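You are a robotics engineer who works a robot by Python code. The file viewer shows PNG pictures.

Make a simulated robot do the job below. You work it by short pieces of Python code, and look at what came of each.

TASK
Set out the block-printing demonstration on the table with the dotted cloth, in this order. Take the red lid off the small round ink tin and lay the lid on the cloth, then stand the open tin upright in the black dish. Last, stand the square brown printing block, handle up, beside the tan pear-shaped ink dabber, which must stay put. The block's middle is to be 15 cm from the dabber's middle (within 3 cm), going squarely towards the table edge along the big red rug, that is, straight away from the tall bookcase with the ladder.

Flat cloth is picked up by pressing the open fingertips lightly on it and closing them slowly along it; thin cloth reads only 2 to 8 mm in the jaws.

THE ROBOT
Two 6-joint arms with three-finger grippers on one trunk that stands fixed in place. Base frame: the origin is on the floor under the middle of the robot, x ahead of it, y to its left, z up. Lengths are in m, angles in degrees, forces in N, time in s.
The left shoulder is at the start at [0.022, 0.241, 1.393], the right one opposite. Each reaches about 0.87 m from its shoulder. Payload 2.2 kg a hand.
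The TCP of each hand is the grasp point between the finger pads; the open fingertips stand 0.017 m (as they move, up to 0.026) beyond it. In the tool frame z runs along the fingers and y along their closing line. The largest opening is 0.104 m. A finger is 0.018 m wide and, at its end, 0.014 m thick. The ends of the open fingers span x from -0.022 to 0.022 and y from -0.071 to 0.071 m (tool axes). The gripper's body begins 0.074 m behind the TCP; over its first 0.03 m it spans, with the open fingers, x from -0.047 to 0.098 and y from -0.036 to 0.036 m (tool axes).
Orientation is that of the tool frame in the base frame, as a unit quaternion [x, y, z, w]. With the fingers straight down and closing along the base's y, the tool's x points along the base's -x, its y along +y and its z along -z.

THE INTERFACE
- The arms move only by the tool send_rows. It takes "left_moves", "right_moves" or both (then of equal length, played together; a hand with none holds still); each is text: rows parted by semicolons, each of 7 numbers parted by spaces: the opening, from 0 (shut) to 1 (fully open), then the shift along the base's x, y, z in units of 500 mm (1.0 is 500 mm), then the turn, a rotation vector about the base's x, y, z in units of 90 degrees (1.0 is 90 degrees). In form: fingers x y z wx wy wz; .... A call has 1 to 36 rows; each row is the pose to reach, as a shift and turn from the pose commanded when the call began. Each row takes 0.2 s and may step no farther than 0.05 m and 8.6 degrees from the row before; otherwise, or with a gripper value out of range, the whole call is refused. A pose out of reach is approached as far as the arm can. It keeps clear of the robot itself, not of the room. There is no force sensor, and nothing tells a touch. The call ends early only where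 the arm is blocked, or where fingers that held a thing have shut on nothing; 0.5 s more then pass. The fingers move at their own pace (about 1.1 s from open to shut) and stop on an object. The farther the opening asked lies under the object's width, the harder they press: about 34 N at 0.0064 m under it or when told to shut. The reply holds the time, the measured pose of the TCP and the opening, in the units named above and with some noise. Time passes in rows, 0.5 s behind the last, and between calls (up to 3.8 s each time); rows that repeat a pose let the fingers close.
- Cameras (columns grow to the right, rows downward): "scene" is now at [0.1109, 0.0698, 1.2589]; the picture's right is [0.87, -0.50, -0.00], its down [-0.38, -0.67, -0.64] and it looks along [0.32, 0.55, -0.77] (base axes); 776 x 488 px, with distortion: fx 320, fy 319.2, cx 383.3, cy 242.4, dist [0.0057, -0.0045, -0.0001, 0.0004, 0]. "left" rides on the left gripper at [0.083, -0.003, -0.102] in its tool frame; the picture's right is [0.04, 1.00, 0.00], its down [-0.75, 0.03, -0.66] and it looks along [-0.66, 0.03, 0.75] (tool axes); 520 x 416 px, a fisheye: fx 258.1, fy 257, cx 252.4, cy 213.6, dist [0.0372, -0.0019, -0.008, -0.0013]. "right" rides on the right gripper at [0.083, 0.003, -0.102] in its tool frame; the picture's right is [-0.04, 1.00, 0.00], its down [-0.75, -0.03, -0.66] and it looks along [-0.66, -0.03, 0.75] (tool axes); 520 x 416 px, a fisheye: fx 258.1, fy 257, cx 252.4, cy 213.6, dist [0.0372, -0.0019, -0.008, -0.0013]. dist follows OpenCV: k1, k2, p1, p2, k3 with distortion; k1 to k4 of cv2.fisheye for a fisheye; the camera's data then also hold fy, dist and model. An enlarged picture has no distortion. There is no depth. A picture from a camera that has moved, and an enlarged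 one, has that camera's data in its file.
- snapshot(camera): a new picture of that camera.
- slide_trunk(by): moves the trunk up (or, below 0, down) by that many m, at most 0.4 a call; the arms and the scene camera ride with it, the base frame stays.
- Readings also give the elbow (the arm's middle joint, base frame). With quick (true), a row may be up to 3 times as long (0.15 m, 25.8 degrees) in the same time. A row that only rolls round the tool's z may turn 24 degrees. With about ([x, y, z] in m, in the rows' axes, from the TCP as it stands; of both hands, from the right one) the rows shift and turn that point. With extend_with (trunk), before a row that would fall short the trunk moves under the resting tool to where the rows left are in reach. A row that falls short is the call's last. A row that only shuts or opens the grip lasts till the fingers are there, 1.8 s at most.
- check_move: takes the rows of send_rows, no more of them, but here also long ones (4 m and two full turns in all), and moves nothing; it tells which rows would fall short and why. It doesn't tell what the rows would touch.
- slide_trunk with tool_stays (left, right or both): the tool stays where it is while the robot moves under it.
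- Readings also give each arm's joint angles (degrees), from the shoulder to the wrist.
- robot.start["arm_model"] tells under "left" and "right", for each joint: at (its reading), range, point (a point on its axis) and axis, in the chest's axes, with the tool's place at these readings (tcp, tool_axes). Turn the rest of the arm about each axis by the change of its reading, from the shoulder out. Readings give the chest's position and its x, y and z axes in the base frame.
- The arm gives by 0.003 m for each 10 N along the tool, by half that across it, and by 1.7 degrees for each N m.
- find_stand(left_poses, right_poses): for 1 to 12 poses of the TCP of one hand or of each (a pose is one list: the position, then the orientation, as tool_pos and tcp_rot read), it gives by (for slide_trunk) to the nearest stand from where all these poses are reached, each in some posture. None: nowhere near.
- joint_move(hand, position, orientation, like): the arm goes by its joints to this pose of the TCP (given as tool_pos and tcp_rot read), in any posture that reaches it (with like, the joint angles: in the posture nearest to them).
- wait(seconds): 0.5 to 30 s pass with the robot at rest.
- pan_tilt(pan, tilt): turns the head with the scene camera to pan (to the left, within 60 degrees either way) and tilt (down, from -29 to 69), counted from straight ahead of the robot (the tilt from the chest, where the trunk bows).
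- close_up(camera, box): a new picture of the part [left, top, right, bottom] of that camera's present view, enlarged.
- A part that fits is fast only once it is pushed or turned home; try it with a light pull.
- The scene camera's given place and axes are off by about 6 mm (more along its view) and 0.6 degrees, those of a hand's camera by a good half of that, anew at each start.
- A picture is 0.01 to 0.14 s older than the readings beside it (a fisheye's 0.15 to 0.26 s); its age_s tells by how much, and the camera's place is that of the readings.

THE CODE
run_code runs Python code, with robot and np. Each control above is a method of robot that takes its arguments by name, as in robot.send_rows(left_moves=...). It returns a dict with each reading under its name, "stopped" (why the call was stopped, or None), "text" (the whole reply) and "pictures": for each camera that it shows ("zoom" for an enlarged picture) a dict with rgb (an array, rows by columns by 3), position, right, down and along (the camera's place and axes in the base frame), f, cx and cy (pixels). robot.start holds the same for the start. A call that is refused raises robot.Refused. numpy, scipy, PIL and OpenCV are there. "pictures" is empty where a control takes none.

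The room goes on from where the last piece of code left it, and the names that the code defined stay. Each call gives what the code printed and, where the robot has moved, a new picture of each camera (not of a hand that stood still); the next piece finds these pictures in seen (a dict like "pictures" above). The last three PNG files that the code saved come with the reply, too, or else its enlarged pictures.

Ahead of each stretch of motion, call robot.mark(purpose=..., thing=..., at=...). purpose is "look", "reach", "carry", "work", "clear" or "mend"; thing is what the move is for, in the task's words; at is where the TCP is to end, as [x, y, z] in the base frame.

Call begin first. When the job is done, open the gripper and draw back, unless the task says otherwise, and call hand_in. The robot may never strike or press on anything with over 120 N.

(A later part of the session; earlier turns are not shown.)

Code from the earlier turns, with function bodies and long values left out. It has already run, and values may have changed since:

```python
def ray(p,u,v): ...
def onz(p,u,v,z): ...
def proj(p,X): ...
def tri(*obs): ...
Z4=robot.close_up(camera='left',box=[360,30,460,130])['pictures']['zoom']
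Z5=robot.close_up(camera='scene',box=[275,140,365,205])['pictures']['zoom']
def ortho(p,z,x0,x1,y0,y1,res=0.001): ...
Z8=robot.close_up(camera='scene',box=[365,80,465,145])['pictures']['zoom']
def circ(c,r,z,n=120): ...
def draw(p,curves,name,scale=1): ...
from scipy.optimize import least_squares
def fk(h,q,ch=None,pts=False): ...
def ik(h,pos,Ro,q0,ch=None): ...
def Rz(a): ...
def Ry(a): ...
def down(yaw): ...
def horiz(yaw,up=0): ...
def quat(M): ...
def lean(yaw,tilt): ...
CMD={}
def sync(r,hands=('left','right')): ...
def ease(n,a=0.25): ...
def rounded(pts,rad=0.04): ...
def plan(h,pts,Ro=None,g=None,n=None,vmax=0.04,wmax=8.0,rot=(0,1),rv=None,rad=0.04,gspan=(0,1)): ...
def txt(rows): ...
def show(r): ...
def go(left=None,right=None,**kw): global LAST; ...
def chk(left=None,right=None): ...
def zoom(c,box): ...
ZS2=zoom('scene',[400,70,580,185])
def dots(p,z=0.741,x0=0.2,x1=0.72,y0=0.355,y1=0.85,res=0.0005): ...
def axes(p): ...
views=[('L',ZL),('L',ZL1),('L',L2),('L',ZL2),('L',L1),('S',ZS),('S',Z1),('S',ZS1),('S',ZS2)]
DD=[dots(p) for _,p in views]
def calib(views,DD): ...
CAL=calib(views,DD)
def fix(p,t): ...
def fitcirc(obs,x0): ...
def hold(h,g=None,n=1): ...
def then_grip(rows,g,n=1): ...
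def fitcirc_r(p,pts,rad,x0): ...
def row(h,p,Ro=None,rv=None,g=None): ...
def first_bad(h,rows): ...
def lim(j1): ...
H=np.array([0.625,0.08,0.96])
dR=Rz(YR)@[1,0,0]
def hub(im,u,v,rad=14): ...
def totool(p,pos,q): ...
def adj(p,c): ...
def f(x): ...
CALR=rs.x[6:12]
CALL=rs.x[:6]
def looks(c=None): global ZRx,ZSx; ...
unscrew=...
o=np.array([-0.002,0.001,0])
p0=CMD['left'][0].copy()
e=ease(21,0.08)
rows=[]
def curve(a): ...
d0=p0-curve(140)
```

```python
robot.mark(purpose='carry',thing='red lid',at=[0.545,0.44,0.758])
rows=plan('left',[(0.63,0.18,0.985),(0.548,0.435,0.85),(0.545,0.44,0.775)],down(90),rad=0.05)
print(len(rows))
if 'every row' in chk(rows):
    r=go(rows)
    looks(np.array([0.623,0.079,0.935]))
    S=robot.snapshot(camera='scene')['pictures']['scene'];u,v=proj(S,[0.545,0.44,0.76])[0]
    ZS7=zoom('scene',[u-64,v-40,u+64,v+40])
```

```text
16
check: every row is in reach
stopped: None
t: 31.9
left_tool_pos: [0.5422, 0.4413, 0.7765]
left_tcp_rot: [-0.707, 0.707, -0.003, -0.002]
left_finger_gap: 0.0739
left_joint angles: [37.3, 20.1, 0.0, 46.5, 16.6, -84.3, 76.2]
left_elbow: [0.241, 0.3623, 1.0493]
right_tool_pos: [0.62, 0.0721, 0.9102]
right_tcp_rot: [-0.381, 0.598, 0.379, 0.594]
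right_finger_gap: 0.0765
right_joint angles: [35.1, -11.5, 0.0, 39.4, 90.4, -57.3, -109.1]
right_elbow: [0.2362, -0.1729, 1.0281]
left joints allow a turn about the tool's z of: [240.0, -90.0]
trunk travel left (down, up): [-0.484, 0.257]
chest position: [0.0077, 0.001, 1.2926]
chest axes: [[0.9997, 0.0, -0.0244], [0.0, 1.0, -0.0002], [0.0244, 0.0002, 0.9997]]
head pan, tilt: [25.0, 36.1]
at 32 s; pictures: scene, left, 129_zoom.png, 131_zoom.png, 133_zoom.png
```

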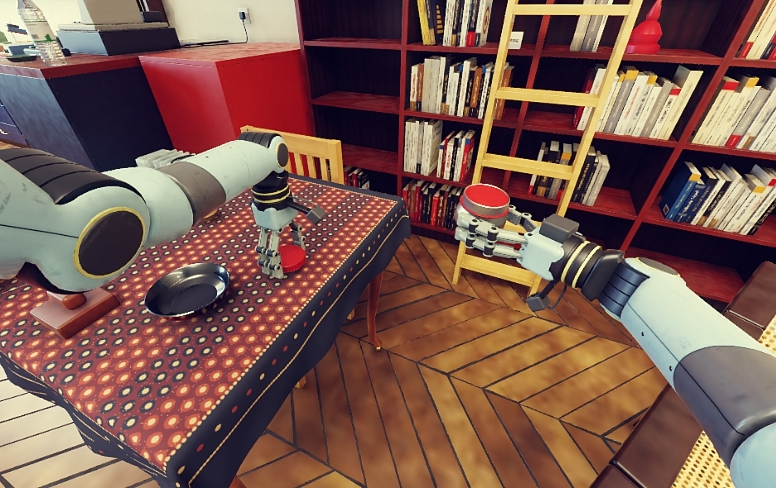

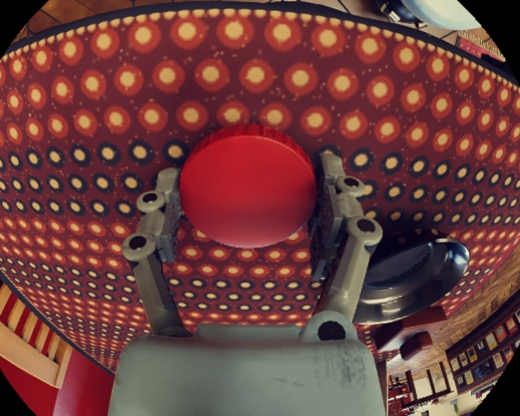

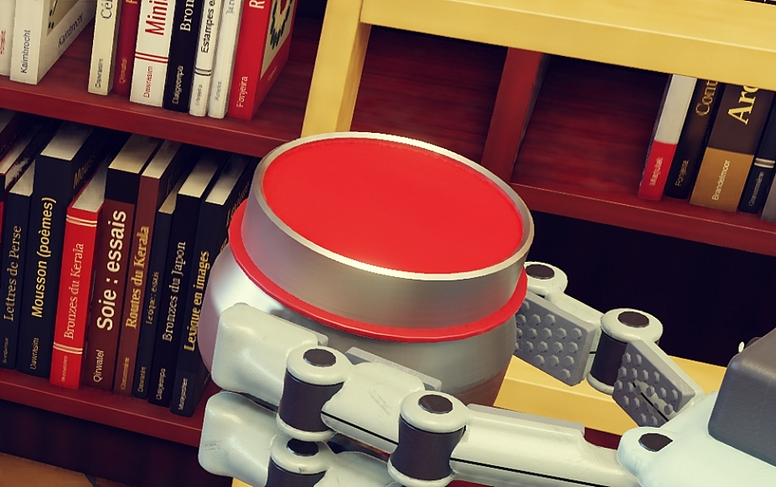

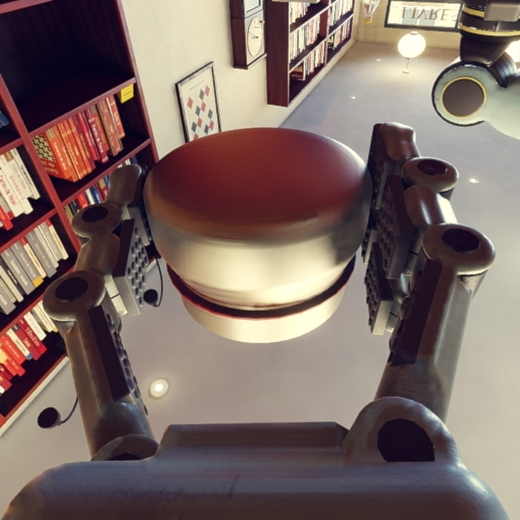

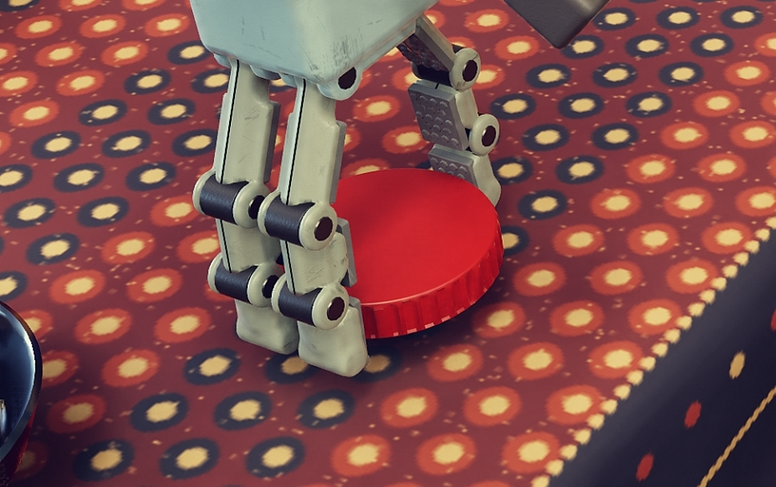

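```python
L7=seen['left']
views2=views+[('L',L7)];DD2=DD+[dots(L7,0.737,0.42,0.66,0.355,0.56)]
CAL2=calib(views2,DD2)
def fit3(obs,x0,rad=None):
    def f(x):
        n=np.array([x[3],x[4],1]);n/=np.linalg.norm(n);out=[]
        for p,l,dz,rr in obs:
            c=x[:3]+n*dz
            for u,v in l:
                o,d=ray(p,u,v);P=o+d*((c-o)@n)/(d@n);out.append(np.linalg.norm(P-c)-(rr or x[5]))
        return out
    r=least_squares(f,x0);return r.x,np.abs(r.fun).max()
ZS8=fix(ZSx,'S');ZR8=adj(ZRx,CALR)
x,e=fit3([(ZS8,[(253,183),(275,149),(345,132),(420,141),(490,172),(534,228),(505,268),(430,281),(350,267),(280,229)],0,None),(ZR8,[(187,312),(215,333),(262,343),(305,335),(335,312)],0,None)],[.622,.079,.952,0,0,.035]);print(x,e,np.degrees(x[3:5]))
TIN=x
def circ3(c,n,r,k=120):
    n=np.array(n)/np.linalg.norm(n);a=np.cross(n,[1,0,0]);a/=np.linalg.norm(a);b=np.cross(n,a);t=np.linspace(0,2*np.pi,k)[:,None];return c+r*(np.cos(t)*a+np.sin(t)*b)
n=np.array([x[3],x[4],1]);n/=np.linalg.norm(n)
cv=[circ3(x[:3]-n*d,n,r_) for d,r_ in [(0,x[5]),(0.015,0.0375),(0.029,0.0395),(0.048,0.0395),(0.053,0.035)]]
draw(ZS8,cv,'a.png',1.5);draw(ZR8,cv,'b.png',2)
```

```text
[ 0.0034 -0.0015  0.0001  0.0028  0.0034  0.0029 -0.0002 -0.0018  0.0005
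 -0.0024 -0.0015  0.0018  0.734 ] [0.0002 0.0012 0.0014 0.0004 0.0006 0.0013 0.0011 0.0014 0.0015 0.001
 0.0013 0.0011 0.0018] 97.73643862086888 42
[ 0.6229  0.0819  0.9495 -0.0436 -0.0767  0.0349] 0.00046594150387851974 [-2.4994 -4.3956]
at 32 s; pictures: a.png, b.png
```

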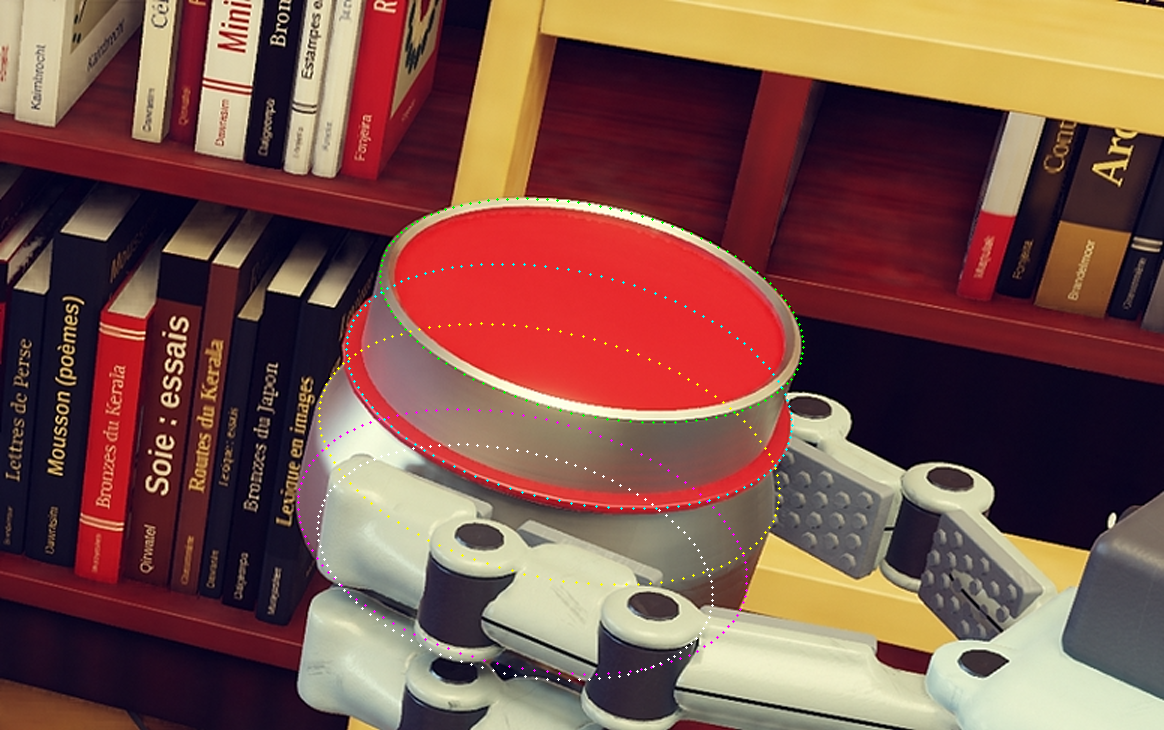

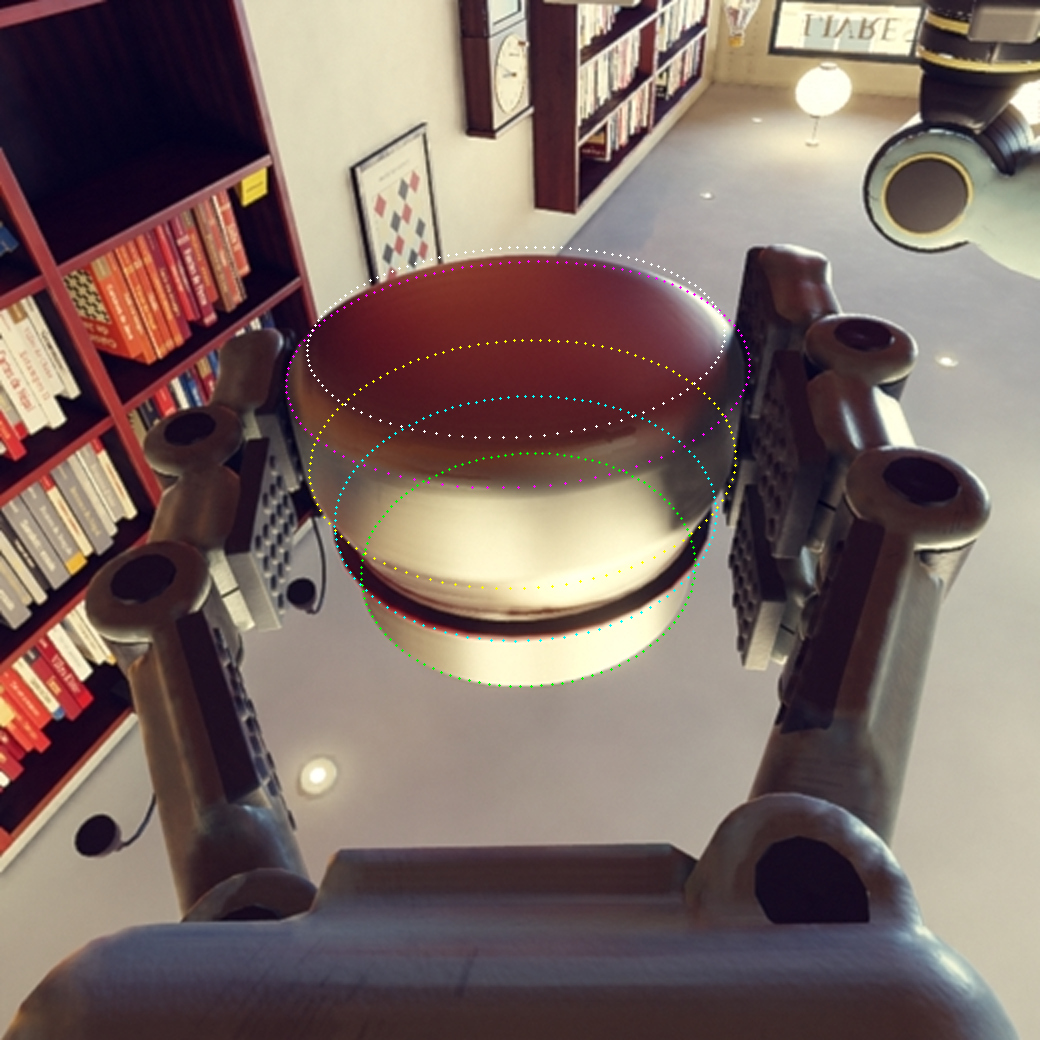

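```python
r=go(plan('left',[(0.545,0.44,0.7565)],n=4))
robot.mark(purpose='clear',thing='red lid',at=[0.548,0.435,0.83])
r=go(hold('left',0.9))
ZS7=zoom('scene',[u-64,v-40,u+64,v+40])
# plan the way back; the right hand levels the tin meanwhile
rvR=np.cross(n,[0,0,1]);print(np.degrees(rvR))
rl=plan('left',[(0.548,0.435,0.86),(0.625,0.22,0.997),(0.626,0.083,0.995)],down(145),rad=0.05)
rr=plan('right',[CMD['right'][0]+[0,0,1e-5]],rv=rvR,n=len(rl),rot=(0,0.6))
print(len(rl));chk(rl,rr)
```

```text
stopped: None
t: 33.0
left_tool_pos: [0.5435, 0.4405, 0.7611]
left_tcp_rot: [-0.707, 0.707, -0.001, 0.0]
left_finger_gap: 0.0739
left_joint angles: [39.0, 19.4, 0.0, 40.9, 15.6, -80.6, 75.2]
left_elbow: [0.2482, 0.355, 1.0555]
right_tool_pos: [0.6185, 0.0718, 0.9114]
right_tcp_rot: [-0.382, 0.597, 0.38, 0.595]
right_finger_gap: 0.0765
right_joint angles: [35.1, -11.5, 0.0, 39.4, 90.4, -57.3, -109.1]
right_elbow: [0.2363, -0.1751, 1.0273]
left joints allow a turn about the tool's z of: [240.0, -90.0]
trunk travel left (down, up): [-0.484, 0.257]
chest position: [0.0054, -0.0006, 1.2928]
chest axes: [[0.9997, 0.0002, -0.0233], [-0.0002, 1.0, 0.0004], [0.0233, -0.0004, 0.9997]]
head pan, tilt: [25.0, 36.1]
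stopped: None
t: 33.9
left_tool_pos: [0.5452, 0.4406, 0.7587]
left_tcp_rot: [-0.707, 0.707, 0.0, 0.0]
left_finger_gap: 0.0934
left_joint angles: [39.2, 19.2, 0.0, 40.1, 15.4, -79.9, 75.2]
left_elbow: [0.2476, 0.3527, 1.0564]
right_tool_pos: [0.6199, 0.0716, 0.9116]
right_tcp_rot: [-0.381, 0.597, 0.38, 0.595]
right_finger_gap: 0.0765
right_joint angles: [35.1, -11.4, 0.0, 39.3, 90.4, -57.3, -109.1]
right_elbow: [0.2363, -0.1751, 1.0273]
left joints allow a turn about the tool's z of: [240.0, -90.0]
trunk travel left (down, up): [-0.484, 0.257]
chest position: [0.005, -0.0003, 1.2929]
chest axes: [[0.9997, 0.0, -0.0242], [0.0, 1.0, 0.0], [0.0242, 0.0, 0.9997]]
head pan, tilt: [25.0, 36.1]
[-4.3786  2.4897  0.    ]
17
check: every row is in reach
at 34 s; pictures: scene, left, 137_zoom.png
```

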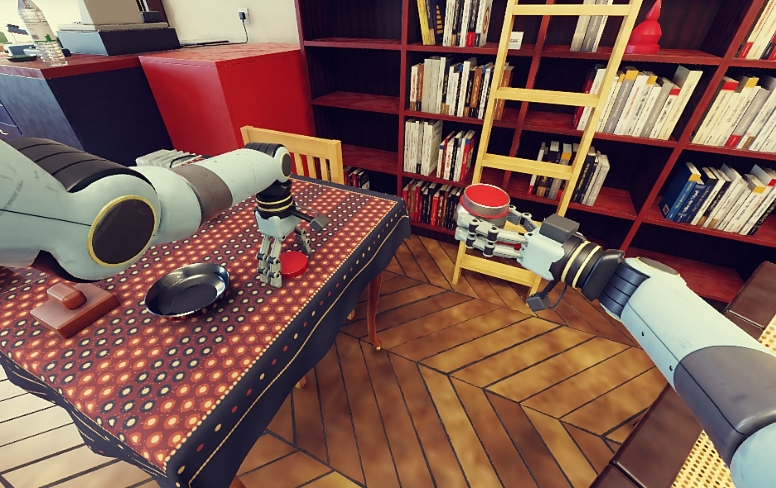

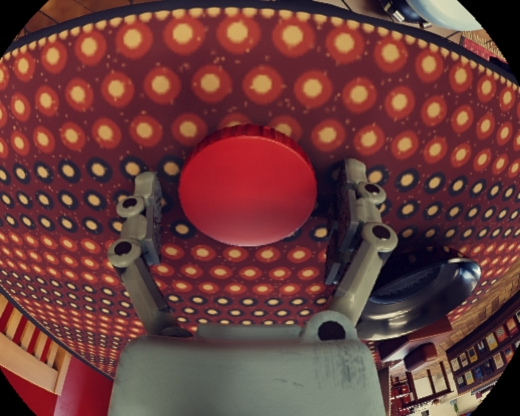

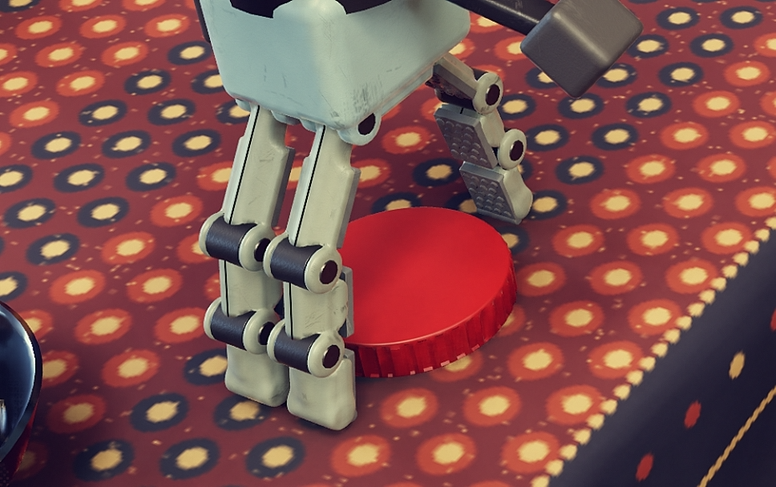

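```python
robot.mark(purpose='reach',thing='open ink tin',at=[0.625,0.083,0.96])
r=go(rl,rr)
looks(np.array([0.623,0.079,0.95]))
L9=robot.snapshot(camera='left')['pictures']['left'];u,v=proj(L9,[0.623,0.083,0.945])[0]
ZL9=zoom('left',[u-110,v-110,u+110,v+110])
```

```text
stopped: None
t: 37.7
left_tool_pos: [0.6246, 0.0845, 0.9962]
left_tcp_rot: [0.953, -0.302, -0.003, -0.002]
left_finger_gap: 0.0934
left_joint angles: [58.8, -16.0, 0.0, 49.7, -9.2, -108.2, 155.6]
left_elbow: [0.3185, 0.1459, 1.1384]
right_tool_pos: [0.6202, 0.0716, 0.9111]
right_tcp_rot: [-0.394, 0.623, 0.367, 0.567]
right_finger_gap: 0.0765
right_joint angles: [33.7, -11.9, 0.0, 44.9, 81.7, -56.4, -100.5]
right_elbow: [0.2314, -0.1708, 1.0252]
left joints allow a turn about the tool's z of: [320.0, -10.0]
right joints allow a turn about the tool's z of: [270.0, -70.0]
trunk travel left (down, up): [-0.484, 0.257]
chest position: [0.0054, -0.0002, 1.2929]
chest axes: [[0.9997, 0.0, -0.0245], [0.0, 1.0, -0.0001], [0.0245, 0.0001, 0.9997]]
head pan, tilt: [25.0, 36.1]
at 38 s; pictures: scene, right, left, 142_zoom.png, 144_zoom.png, 146_zoom.png
```

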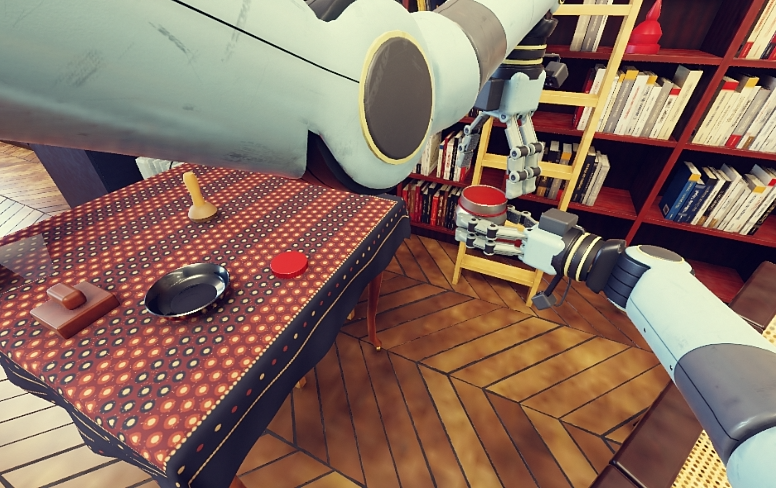

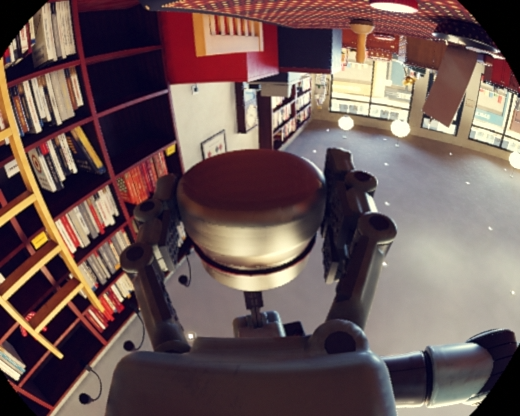

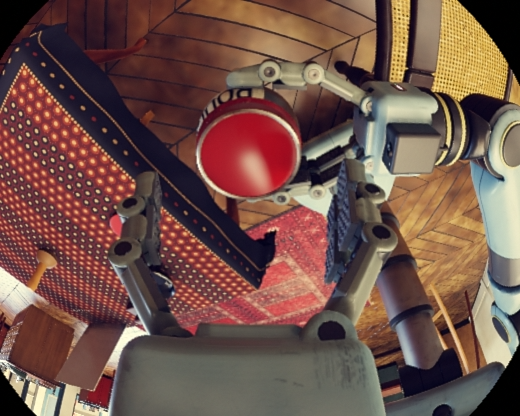

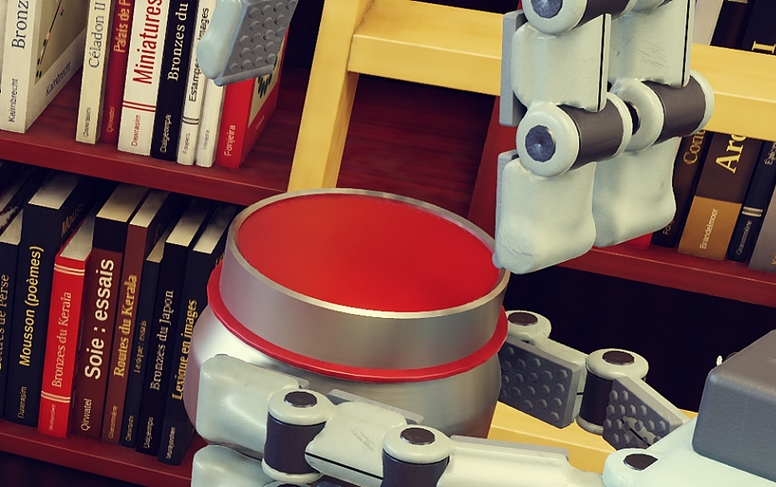

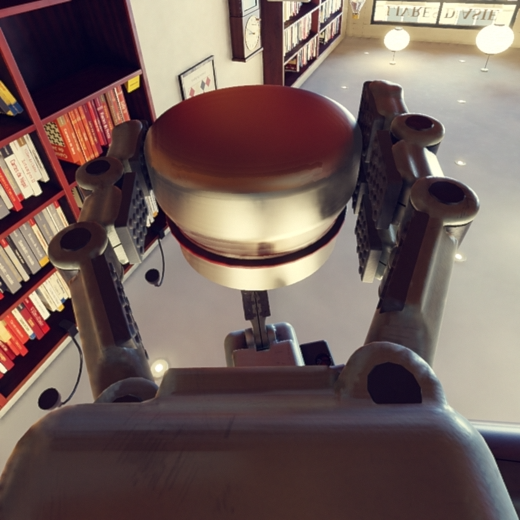

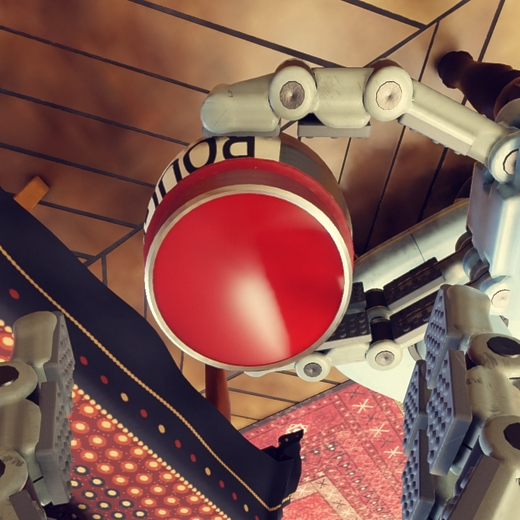

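```python
lp=[(144,278),(170,215),(250,184),(325,212),(354,278),(322,343),(250,372),(175,343)]
for c in (CALL,CAL[:6],CAL2[:6]):
    print(fitcirc_r(adj(ZL9,c),lp,0.0349,[.623,.083,.95]))
x,e=fit3([(fix(ZSx,'S'),[(227,238),(250,205),(325,188),(400,196),(470,222),(509,275),(480,304),(395,318),(320,308),(255,278)],0,None),(adj(ZL9,CALL),lp,0,None)],[.622,.079,.952,0,0,.035]);print(x,e,np.degrees(x[3:5]))
print(CMD['left'][0],LAST['left_tool_pos'])
```

```text
(array([0.6264, 0.082 , 0.9467]), np.float64(0.0005473040747608279))
(array([0.6254, 0.0808, 0.9457]), np.float64(0.0005546597559919209))
(array([0.6256, 0.0808, 0.9455]), np.float64(0.0005408189772398431))
[ 0.6266  0.0839  0.9473 -0.0014 -0.0004  0.0349] 0.002324916951598671 [-0.0806 -0.0208]
[0.626 0.083 0.995] [0.6246, 0.0845, 0.9962]
at 38 s; pictures: none, as the robot has not moved
```

```python
robot.mark(purpose='reach',thing='open ink tin',at=[0.627,0.082,0.958])
r=go(then_grip(plan('left',[(0.6273,0.0812,0.9565)],vmax=0.014),0.55))
looks(np.array([0.623,0.079,0.94]));ZL10=zoom('left',[140,80,380,300])
```

```text
stopped: None
t: 39.7
left_tool_pos: [0.6268, 0.082, 0.9578]
left_tcp_rot: [0.953, -0.303, 0.003, -0.005]
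left_finger_gap: 0.068
left_joint angles: [57.0, -16.0, 0.0, 46.0, -9.7, -102.2, 155.9]
left_elbow: [0.3162, 0.1461, 1.1322]
right_tool_pos: [0.6184, 0.0704, 0.9089]
right_tcp_rot: [-0.395, 0.622, 0.368, 0.567]
right_finger_gap: 0.0765
right_joint angles: [33.6, -11.8, 0.0, 44.9, 81.8, -56.5, -100.7]
right_elbow: [0.23, -0.1704, 1.0233]
left joints allow a turn about the tool's z of: [320.0, -10.0]
trunk travel left (down, up): [-0.484, 0.257]
chest position: [0.0053, -0.0002, 1.2929]
chest axes: [[0.9997, 0.0, -0.0244], [0.0, 1.0, 0.0], [0.0244, 0.0, 0.9997]]
head pan, tilt: [25.0, 36.1]
at 40 s; pictures: scene, left, 150_zoom.png, 152_zoom.png, 153_zoom.png
```

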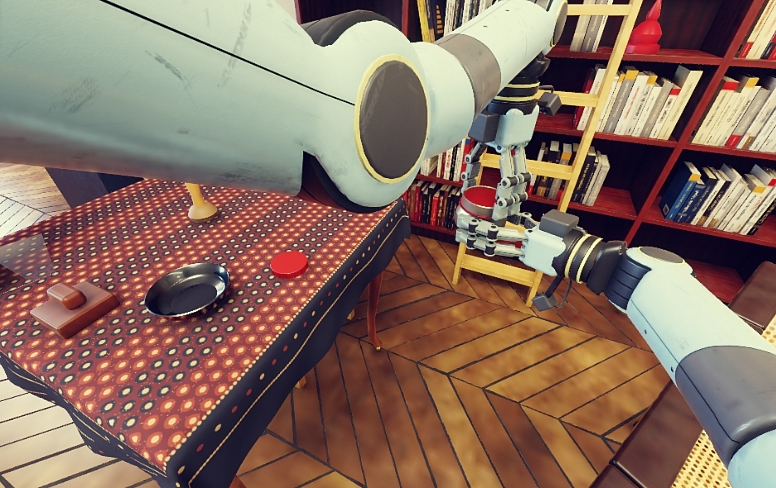

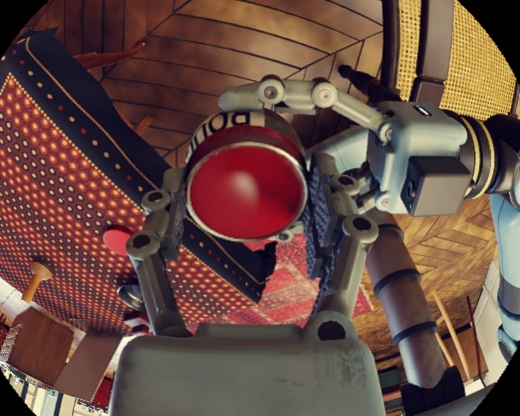

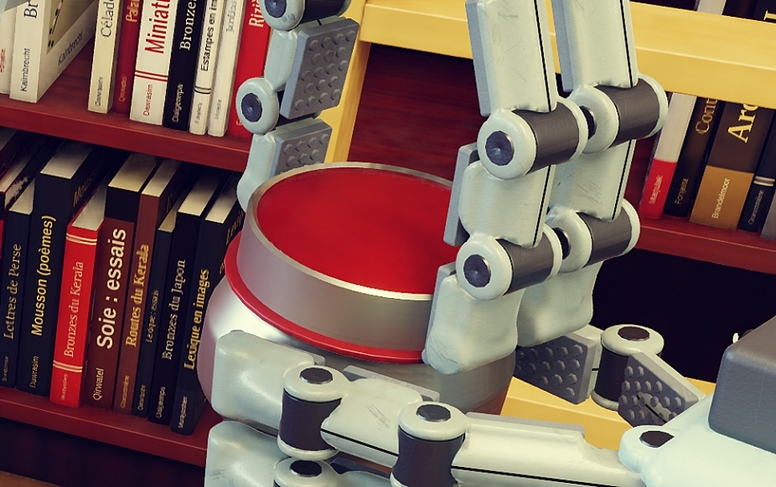

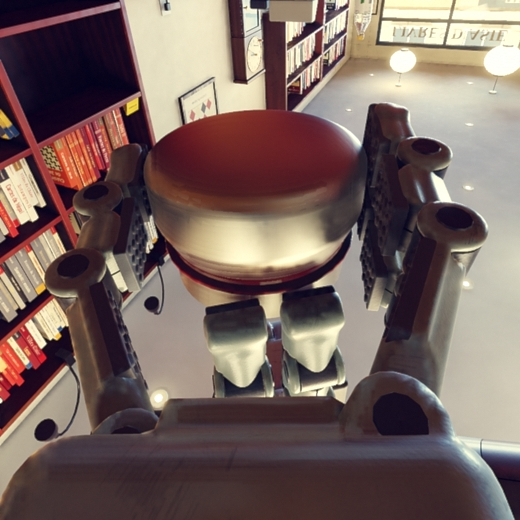

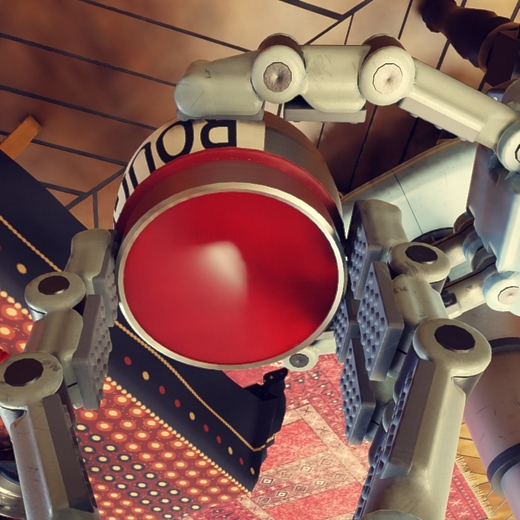

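```python
back=CMD['right'][0]-dR*0.08
robot.mark(purpose='clear',thing='open ink tin',at=back.tolist())
rr=hold('right',1.0)+[(1.0,p,w) for g,p,w in plan('right',[back],vmax=0.028)]
if 'every row' in chk(right=rr): r=go(right=rr)
rows=plan('left',[(0.60,0.25,0.94),(0.42,0.50,0.875),(0.3915,0.5385,0.85)],down(90),rad=0.1,vmax=0.036)
print(len(rows))
if r['left_finger_gap']>0.065 and 'every row' in chk(rows):
    robot.mark(purpose='carry',thing='open ink tin, into the black dish',at=[0.39,0.539,0.808])
    r=go(rows)
    S=robot.snapshot(camera='scene')['pictures']['scene'];u,v=proj(S,[0.39,0.539,0.79])[0]
    ZS11=zoom('scene',[u-80,v-50,u+80,v+50]);ZL11=zoom('left',[120,30,380,290])
```

```text
check: every row is in reach
stopped: None
t: 41.8
left_tool_pos: [0.6256, 0.0796, 0.9555]
left_tcp_rot: [0.953, -0.304, 0.001, -0.003]
left_finger_gap: 0.068
left_joint angles: [56.9, -16.0, 0.0, 45.9, -9.6, -102.2, 156.0]
left_elbow: [0.3142, 0.1472, 1.1316]
right_tool_pos: [0.5868, -0.001, 0.9114]
right_tcp_rot: [-0.391, 0.626, 0.364, 0.569]
right_finger_gap: 0.1038
right_joint angles: [23.4, -5.5, 0.0, 63.2, 81.7, -62.1, -92.0]
right_elbow: [0.1824, -0.2087, 0.9871]
right joints allow a turn about the tool's z of: [260.0, -80.0]
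trunk travel left (down, up): [-0.484, 0.257]
chest position: [0.0053, -0.0001, 1.293]
chest axes: [[0.9997, 0.0, -0.0244], [0.0, 1.0, -0.0001], [0.0244, 0.0001, 0.9997]]
head pan, tilt: [25.0, 36.1]
20
check: every row is in reach
stopped: None
t: 46.6
left_tool_pos: [0.3907, 0.5383, 0.8501]
left_tcp_rot: [0.707, -0.707, 0.003, 0.002]
left_finger_gap: 0.068
left_joint angles: [6.0, 49.1, 0.0, 86.4, 49.3, -92.2, 87.2]
left_elbow: [0.0727, 0.5017, 1.0689]
right_tool_pos: [0.5866, -0.0007, 0.9115]
right_tcp_rot: [-0.392, 0.626, 0.364, 0.568]
right_finger_gap: 0.1038
right_joint angles: [23.4, -5.5, 0.0, 63.2, 81.7, -62.1, -92.1]
right_elbow: [0.1814, -0.2063, 0.9891]
left joints allow a turn about the tool's z of: [260.0, -80.0]
trunk travel left (down, up): [-0.484, 0.257]
chest position: [0.005, 0.0002, 1.293]
chest axes: [[0.9997, 0.0, -0.0242], [0.0, 1.0, -0.0004], [0.0242, 0.0004, 0.9997]]
head pan, tilt: [25.0, 36.1]
at 47 s; pictures: scene, right, left, 160_zoom.png, 161_zoom.png
```

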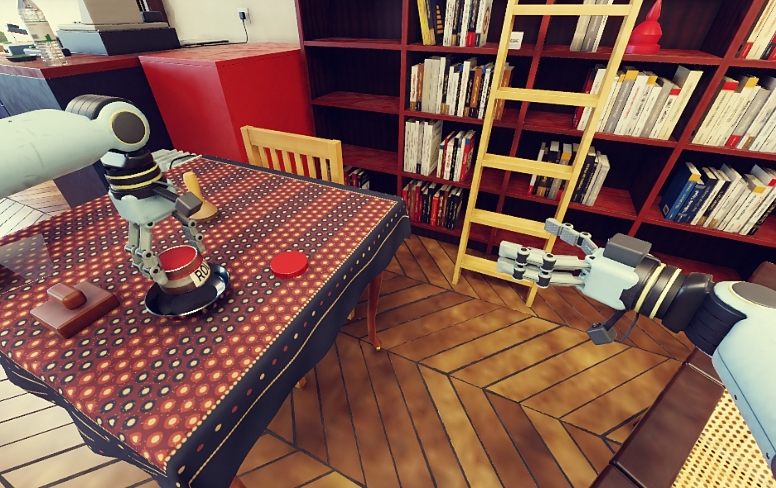

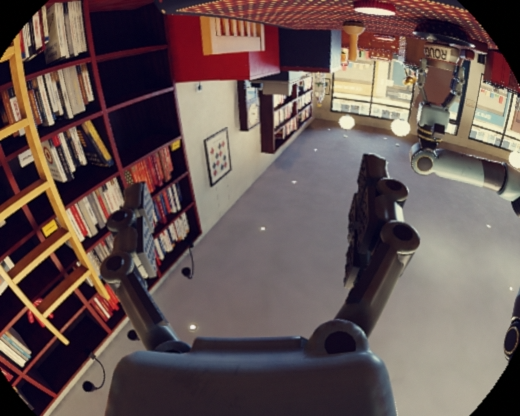

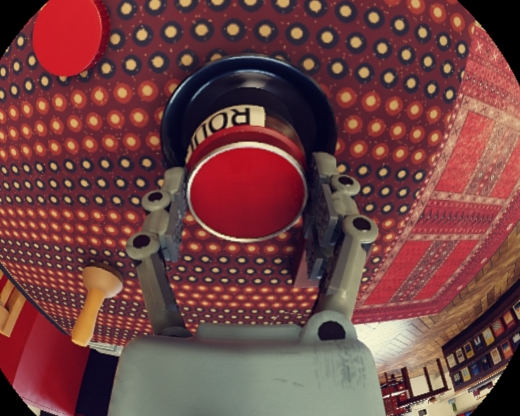

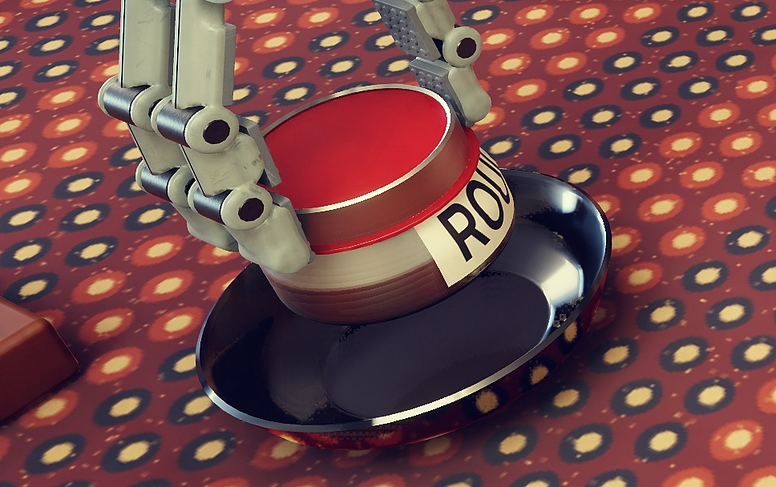

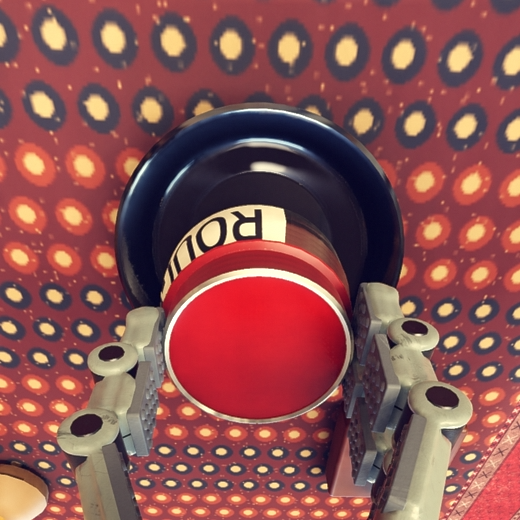

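```python
A=adj(ZL11,CALL);B=fix(ZS11,'S')
tl=[(164,340),(190,291),(260,268),(325,289),(354,340),(325,401),(260,424),(195,402)]
dl=[(115,240),(150,147),(260,103),(365,148),(404,240),(130,298),(397,285)]
ts=[(451,118),(390,84),(310,102),(420,168),(310,213),(360,201)]
ds=[(195,362),(225,412),(320,434),(480,386),(580,312),(611,240),(560,180),(235,275)]
print('tin',fitcirc_r(A,tl,0.0349,[.39,.54,.84]),fit3([(A,tl,0,None),(B,ts,0,None)],[.39,.54,.84,0,0,.035]))
print('dish',fitcirc_r(A,dl,0.0695,[.39,.54,.77]),fitcirc([(A,dl),(B,ds)],[.39,.54,.77,.069]))
L11=seen['left'];ZD_L=zoom('left',[45,255,145,355])
```

```text
tin (array([0.3907, 0.541 , 0.8367]), np.float64(0.0007076634831163636)) (array([ 0.3904,  0.5381,  0.8402, -0.039 , -0.0293,  0.0336]), np.float64(0.0008430836148069984))
dish (array([0.3909, 0.5393, 0.7696]), np.float64(0.0006070664540033938)) (array([0.3904, 0.5404, 0.7708, 0.0698]), np.float64(0.0014254521597848874))
at 47 s; pictures: 163_zoom.png
```

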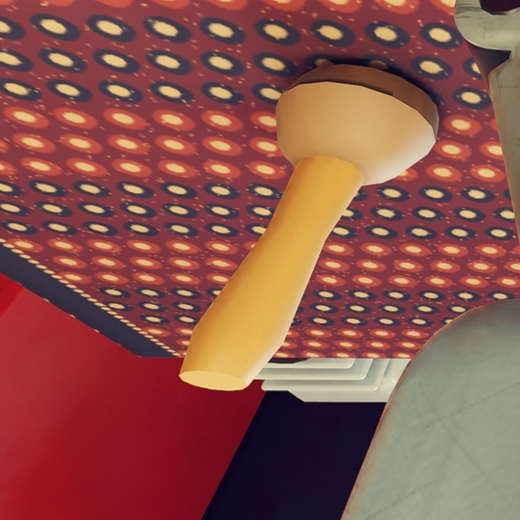

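```python
r=go(plan('left',[(0.3912,0.5375,0.808)],n=6))
ZS12=zoom('scene',[u-80,v-40,u+80,v+60]);ZL12=zoom('left',[120,30,380,290])
```

```text
stopped: None
t: 48.1
left_tool_pos: [0.3898, 0.5366, 0.8098]
left_tcp_rot: [0.707, -0.707, 0.002, 0.003]
left_finger_gap: 0.068
left_joint angles: [6.2, 44.7, 0.0, 81.2, 44.9, -88.5, 83.7]
left_elbow: [0.0756, 0.4843, 1.0529]
right_tool_pos: [0.5865, -0.0008, 0.9115]
right_tcp_rot: [-0.392, 0.625, 0.364, 0.568]
right_finger_gap: 0.1038
right_joint angles: [23.4, -5.5, 0.0, 63.2, 81.7, -62.1, -92.1]
right_elbow: [0.1824, -0.2072, 0.9872]
left joints allow a turn about the tool's z of: [250.0, -80.0]
trunk travel left (down, up): [-0.484, 0.257]
chest position: [0.0049, 0.0001, 1.293]
chest axes: [[0.9997, 0.0, -0.0241], [0.0, 1.0, -0.0004], [0.0241, 0.0004, 0.9997]]
head pan, tilt: [25.0, 36.1]
at 48 s; pictures: scene, left, 165_zoom.png, 166_zoom.png
```

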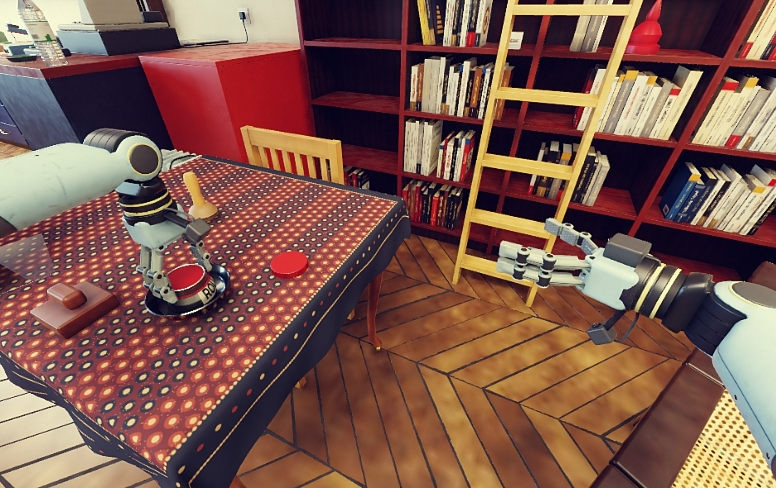

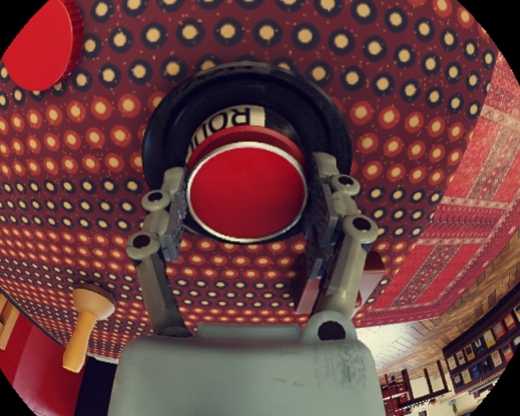

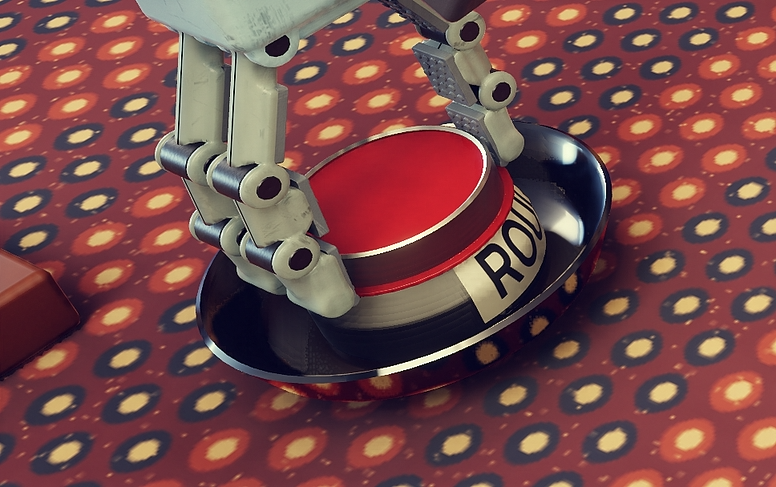

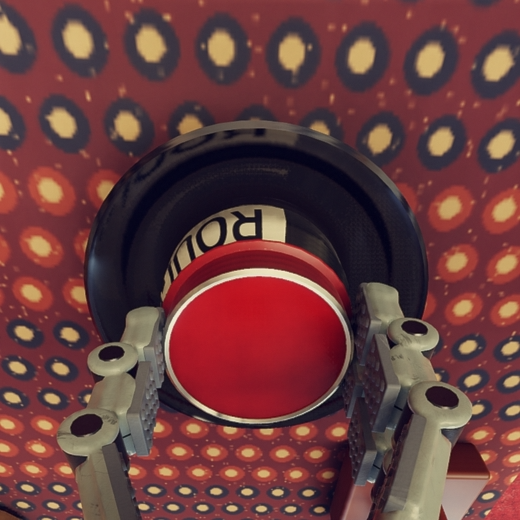

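```python
DABOBS=[(fix(Z8,'S'),[(285,356),(462,352),(373,402),(315,387),(435,388)]),(fix(ZS2,'S'),[(17,96),(127,96),(72,122)]),(adj(ZD_L,CALL),[(277,105),(439,135),(355,83),(310,82),(405,103)])]
DAB,e=fitcirc(DABOBS,[.61,.76,.756,.034]);print('dabber',DAB,e)
print('dabber top',tri((adj(ZD_L,CALL),215,381),(fix(Z8,'S'),398,75)))
a=fix(Z5,'S');b=adj(Z4,CALL)
cs=np.array([tri((a,*p),(b,*q))[0] for p,q in [((280,361),(140,229)),((187,212),(298,238)),((427,135),(211,416)),((533,272),(75,412))]]);print(cs,cs.mean(0))
hs=np.array([tri((a,*p),(b,*q))[0] for p,q in [((343,217),(175,318)),((283,138),(265,316)),((345,120),(241,366)),((402,200),(154,362))]]);print(hs,hs.mean(0))
BL=cs.mean(0);GOAL=DAB[:2]+[-0.15,0]
CH=[np.array(LAST['chest position']),np.array(LAST['chest axes']).T]
for dz in (0,-0.05,-0.08,-0.1):
    ch=[CH[0]+[0,0,dz],CH[1]]
    for t in (25,30):
        print(dz,t,[ik('left',np.array([*p,z]),lean(90,t),q,ch) for p,z,q in [(BL[:2],0.83,[0,50,0,70,40,-60,90]),(GOAL,0.785,[40,40,0,30,30,-50,50])]])
```

```text
dabber [0.6102 0.7688 0.7522 0.035 ] 0.0023990870770738554
dabber top (array([0.6084, 0.7649, 0.8609]), [0.0003278749054669089, 0.00032787490546679814])
[[0.2371 0.6539 0.7667]
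 [0.2371 0.7378 0.7673]
 [0.3243 0.7454 0.7611]
 [0.3251 0.6596 0.7617]] [0.2809 0.6992 0.7642]
[[0.2714 0.675  0.7942]
 [0.2687 0.7196 0.7964]
 [0.2916 0.7243 0.792 ]
 [0.2914 0.6751 0.793 ]] [0.2808 0.6985 0.7939]
0 25 [(array([-22.7,  68.9,   0. ,  86.1,  42.9, -65.5,  97.8]), 0.0), (array([ 47.8,  39.3,   0. ,  10.5,   5. , -47.7,  59.5]), 0.0248)]
0 30 [(array([-21.9,  66.3,   0. ,  88. ,  34.5, -68.3, 101. ]), 0.0), (array([ 47.4,  38.1,   0. ,  10.5,  -1.7, -45.8,  64.8]), 0.0201)]
-0.05 25 [(array([-38.9,  90. ,   0. ,  91. ,  58.1, -56.1, 110.7]), 0.0072), (array([ 53. ,  40.8,   0. ,  10.5,   3.3, -54.6,  57.3]), 0.0076)]
-0.05 30 [(array([-40.2,  90. ,   0. ,  94. ,  50.3, -58.1, 117.7]), 0.0035), (array([ 52.6,  39.5,   0. ,  10.5,  -2.9, -52.7,  62. ]), 0.0021)]
-0.08 25 [(array([-34. ,  90. ,   0. ,  91.2,  60.1, -63. , 107.7]), 0.0209), (array([ 51.2,  42.1,   0. ,  18.4,   5.1, -62.4,  56.7]), 0.0)]
-0.08 30 [(array([-35.5,  90. ,   0. ,  94.5,  52.5, -64.8, 114.6]), 0.0176), (array([ 43.4,  41.7,   0. ,  29.6,   3.5, -65.1,  62. ]), 0.0)]
-0.1 25 [(array([-30.6,  90. ,   0. ,  91.2,  61.3, -67.6, 105.7]), 0.0289), (array([ 46.3,  43.6,   0. ,  28.8,   8.4, -69.3,  57.6]), 0.0)]
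-0.1 30 [(array([-32.3,  90. ,   0. ,  94.7,  53.8, -69.3, 112.5]), 0.026), (array([ 41. ,  43.1,   0. ,  36.1,   5.5, -69.9,  62.1]), 0.0)]
at 48 s; pictures: none, as the robot has not moved
```

```python
dn=np.array([0,0,-0.0015])
r=go([(CMD['left'][2],dn,np.zeros(3)),(0.86,dn,np.zeros(3))])
robot.mark(purpose='reach',thing='printing block handle',at=[0.281,0.690,0.803])
RB=lean(90,30);GB=np.array([0.281,0.690,0.803]);PRE=GB-RB[:,2]*0.05
rows=plan('left',[(0.391,0.538,0.875),PRE],RB,g=0.6,rot=(0.15,1),gspan=(0.3,0.9),rad=0.035,vmax=0.032)
print(len(rows))
if 'every row' in chk(rows):
    r=go(rows)
    L13=robot.snapshot(camera='left')['pictures']['left'];u1,v1=proj(L13,[0.281,0.699,0.77])[0]
    ZL13=zoom('left',[u1-110,v1-110,u1+110,v1+110])
    ZS13=zoom('scene',[0,205,250,362])
```

```text
stopped: None
t: 49.4
left_tool_pos: [0.3906, 0.5361, 0.8082]
left_tcp_rot: [-0.707, 0.707, -0.004, 0.002]
left_finger_gap: 0.0899
left_joint angles: [5.9, 44.7, 0.0, 81.2, 44.8, -87.9, 83.8]
left_elbow: [0.078, 0.482, 1.0507]
right_tool_pos: [0.5865, -0.0009, 0.9115]
right_tcp_rot: [-0.392, 0.625, 0.364, 0.568]
right_finger_gap: 0.1038
right_joint angles: [23.4, -5.5, 0.0, 63.2, 81.7, -62.1, -92.1]
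right_elbow: [0.1824, -0.2072, 0.9872]
left joints allow a turn about the tool's z of: [250.0, -80.0]
trunk travel left (down, up): [-0.484, 0.257]
chest position: [0.0048, -0.0001, 1.293]
chest axes: [[0.9997, 0.0, -0.024], [0.0, 1.0, -0.0002], [0.024, 0.0002, 0.9997]]
head pan, tilt: [25.0, 36.1]
10
check: every row is in reach
stopped: None
t: 51.8
left_tool_pos: [0.2798, 0.6635, 0.8466]
left_tcp_rot: [-0.682, 0.685, 0.179, 0.184]
left_finger_gap: 0.0618
left_joint angles: [-28.6, 72.4, 0.0, 97.4, 36.9, -69.8, 110.8]
left_elbow: [0.0034, 0.5673, 1.1909]
right_tool_pos: [0.5865, -0.0009, 0.9116]
right_tcp_rot: [-0.392, 0.625, 0.364, 0.568]
right_finger_gap: 0.1038
right_joint angles: [23.4, -5.5, 0.0, 63.1, 81.7, -62.1, -92.1]
right_elbow: [0.1824, -0.2072, 0.9872]
left joints allow a turn about the tool's z of: [280.0, -60.0]
trunk travel left (down, up): [-0.484, 0.257]
chest position: [0.0047, 0.0, 1.293]
chest axes: [[0.9997, -0.0001, -0.0239], [0.0, 1.0, -0.0003], [0.0239, 0.0003, 0.9997]]
head pan, tilt: [25.0, 36.1]
at 52 s; pictures: scene, left, 172_zoom.png, 173_zoom.png
```

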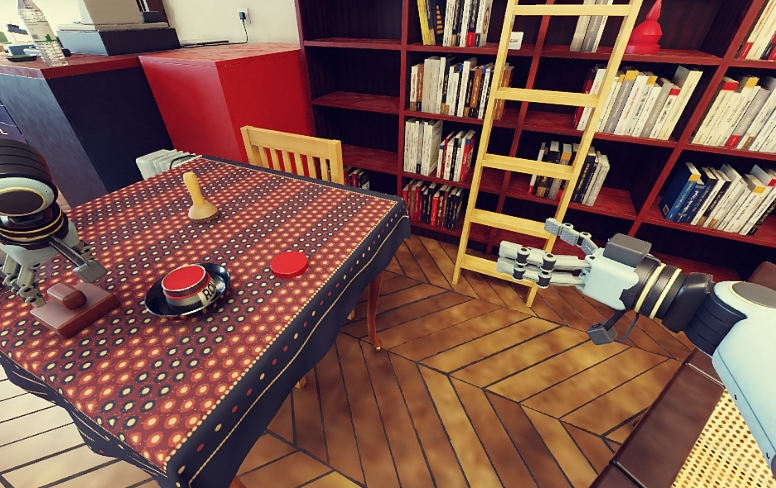

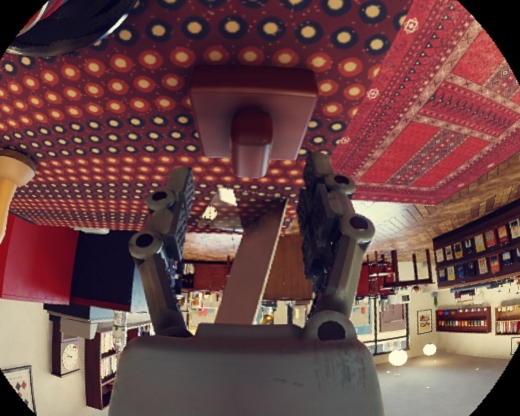

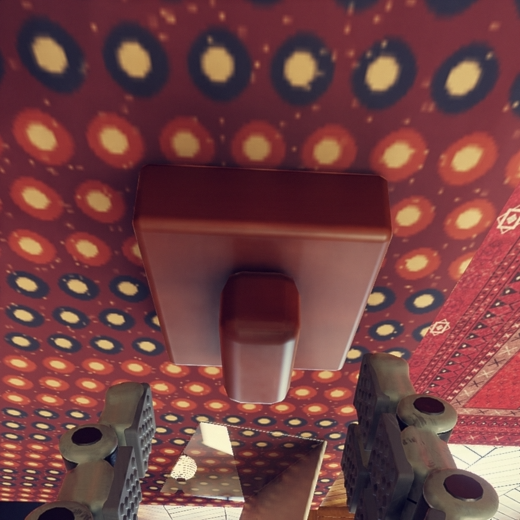

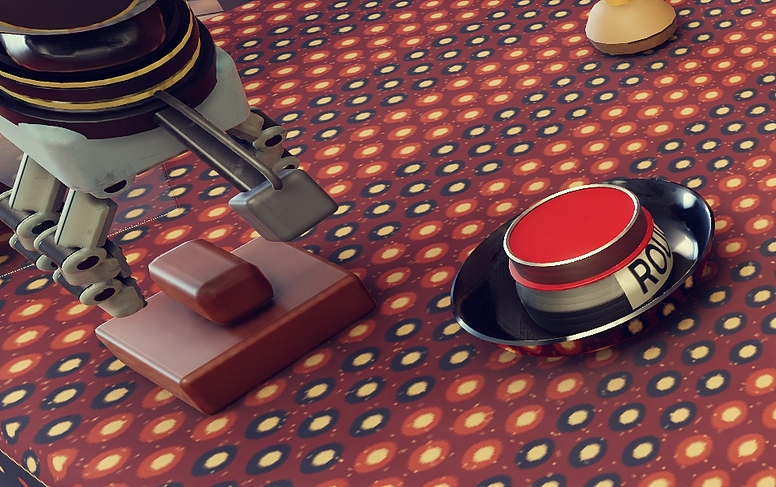

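```python
A=adj(ZL13,CALL);B=fix(ZS13,'S')
cs=np.array([tri((A,*p),(B,*q),(b,*w))[0] for p,q,w in [((389,236),(182,382),(140,229)),((343,369),(96,328),(298,238)),((136,222),(356,274),(75,412))]]);print(cs)
print([onz(A,u_,v_,0.766) for u_,v_ in [(134,223),(391,237),(343,369),(174,364)]])
print('handle',onz(A,259,327,0.795),onz(A,258,403,0.795))
GG=np.array([0.459,0.767,0.803])+Rz(-26)@np.array([0,-0.009,0])
chk([row('left',GB,RB),row('left',GB+[0,0,.05],RB),row('left',GG+[0,0,.05],lean(64,30)),row('left',GG-[0,0,.003],lean(64,30))])
print(ik('left',GG,lean(64,30),[40,40,0,30,30,-50,50]))
```

```text
[[0.2371 0.6544 0.7686]
 [0.2368 0.7347 0.7715]
 [0.3236 0.6593 0.7639]]
[array([0.3215, 0.6596, 0.766 ]), array([0.2352, 0.6606, 0.766 ]), array([0.2345, 0.7449, 0.766 ]), array([0.3206, 0.7463, 0.766 ])]
handle [0.2788 0.6732 0.795 ] [0.2776 0.7294 0.795 ]
check: every row is in reach
(array([ 30.5,  42.9,   0. ,  34.9,  19.6, -50.4,  37.3]), 0.0)
at 52 s; pictures: scene
```

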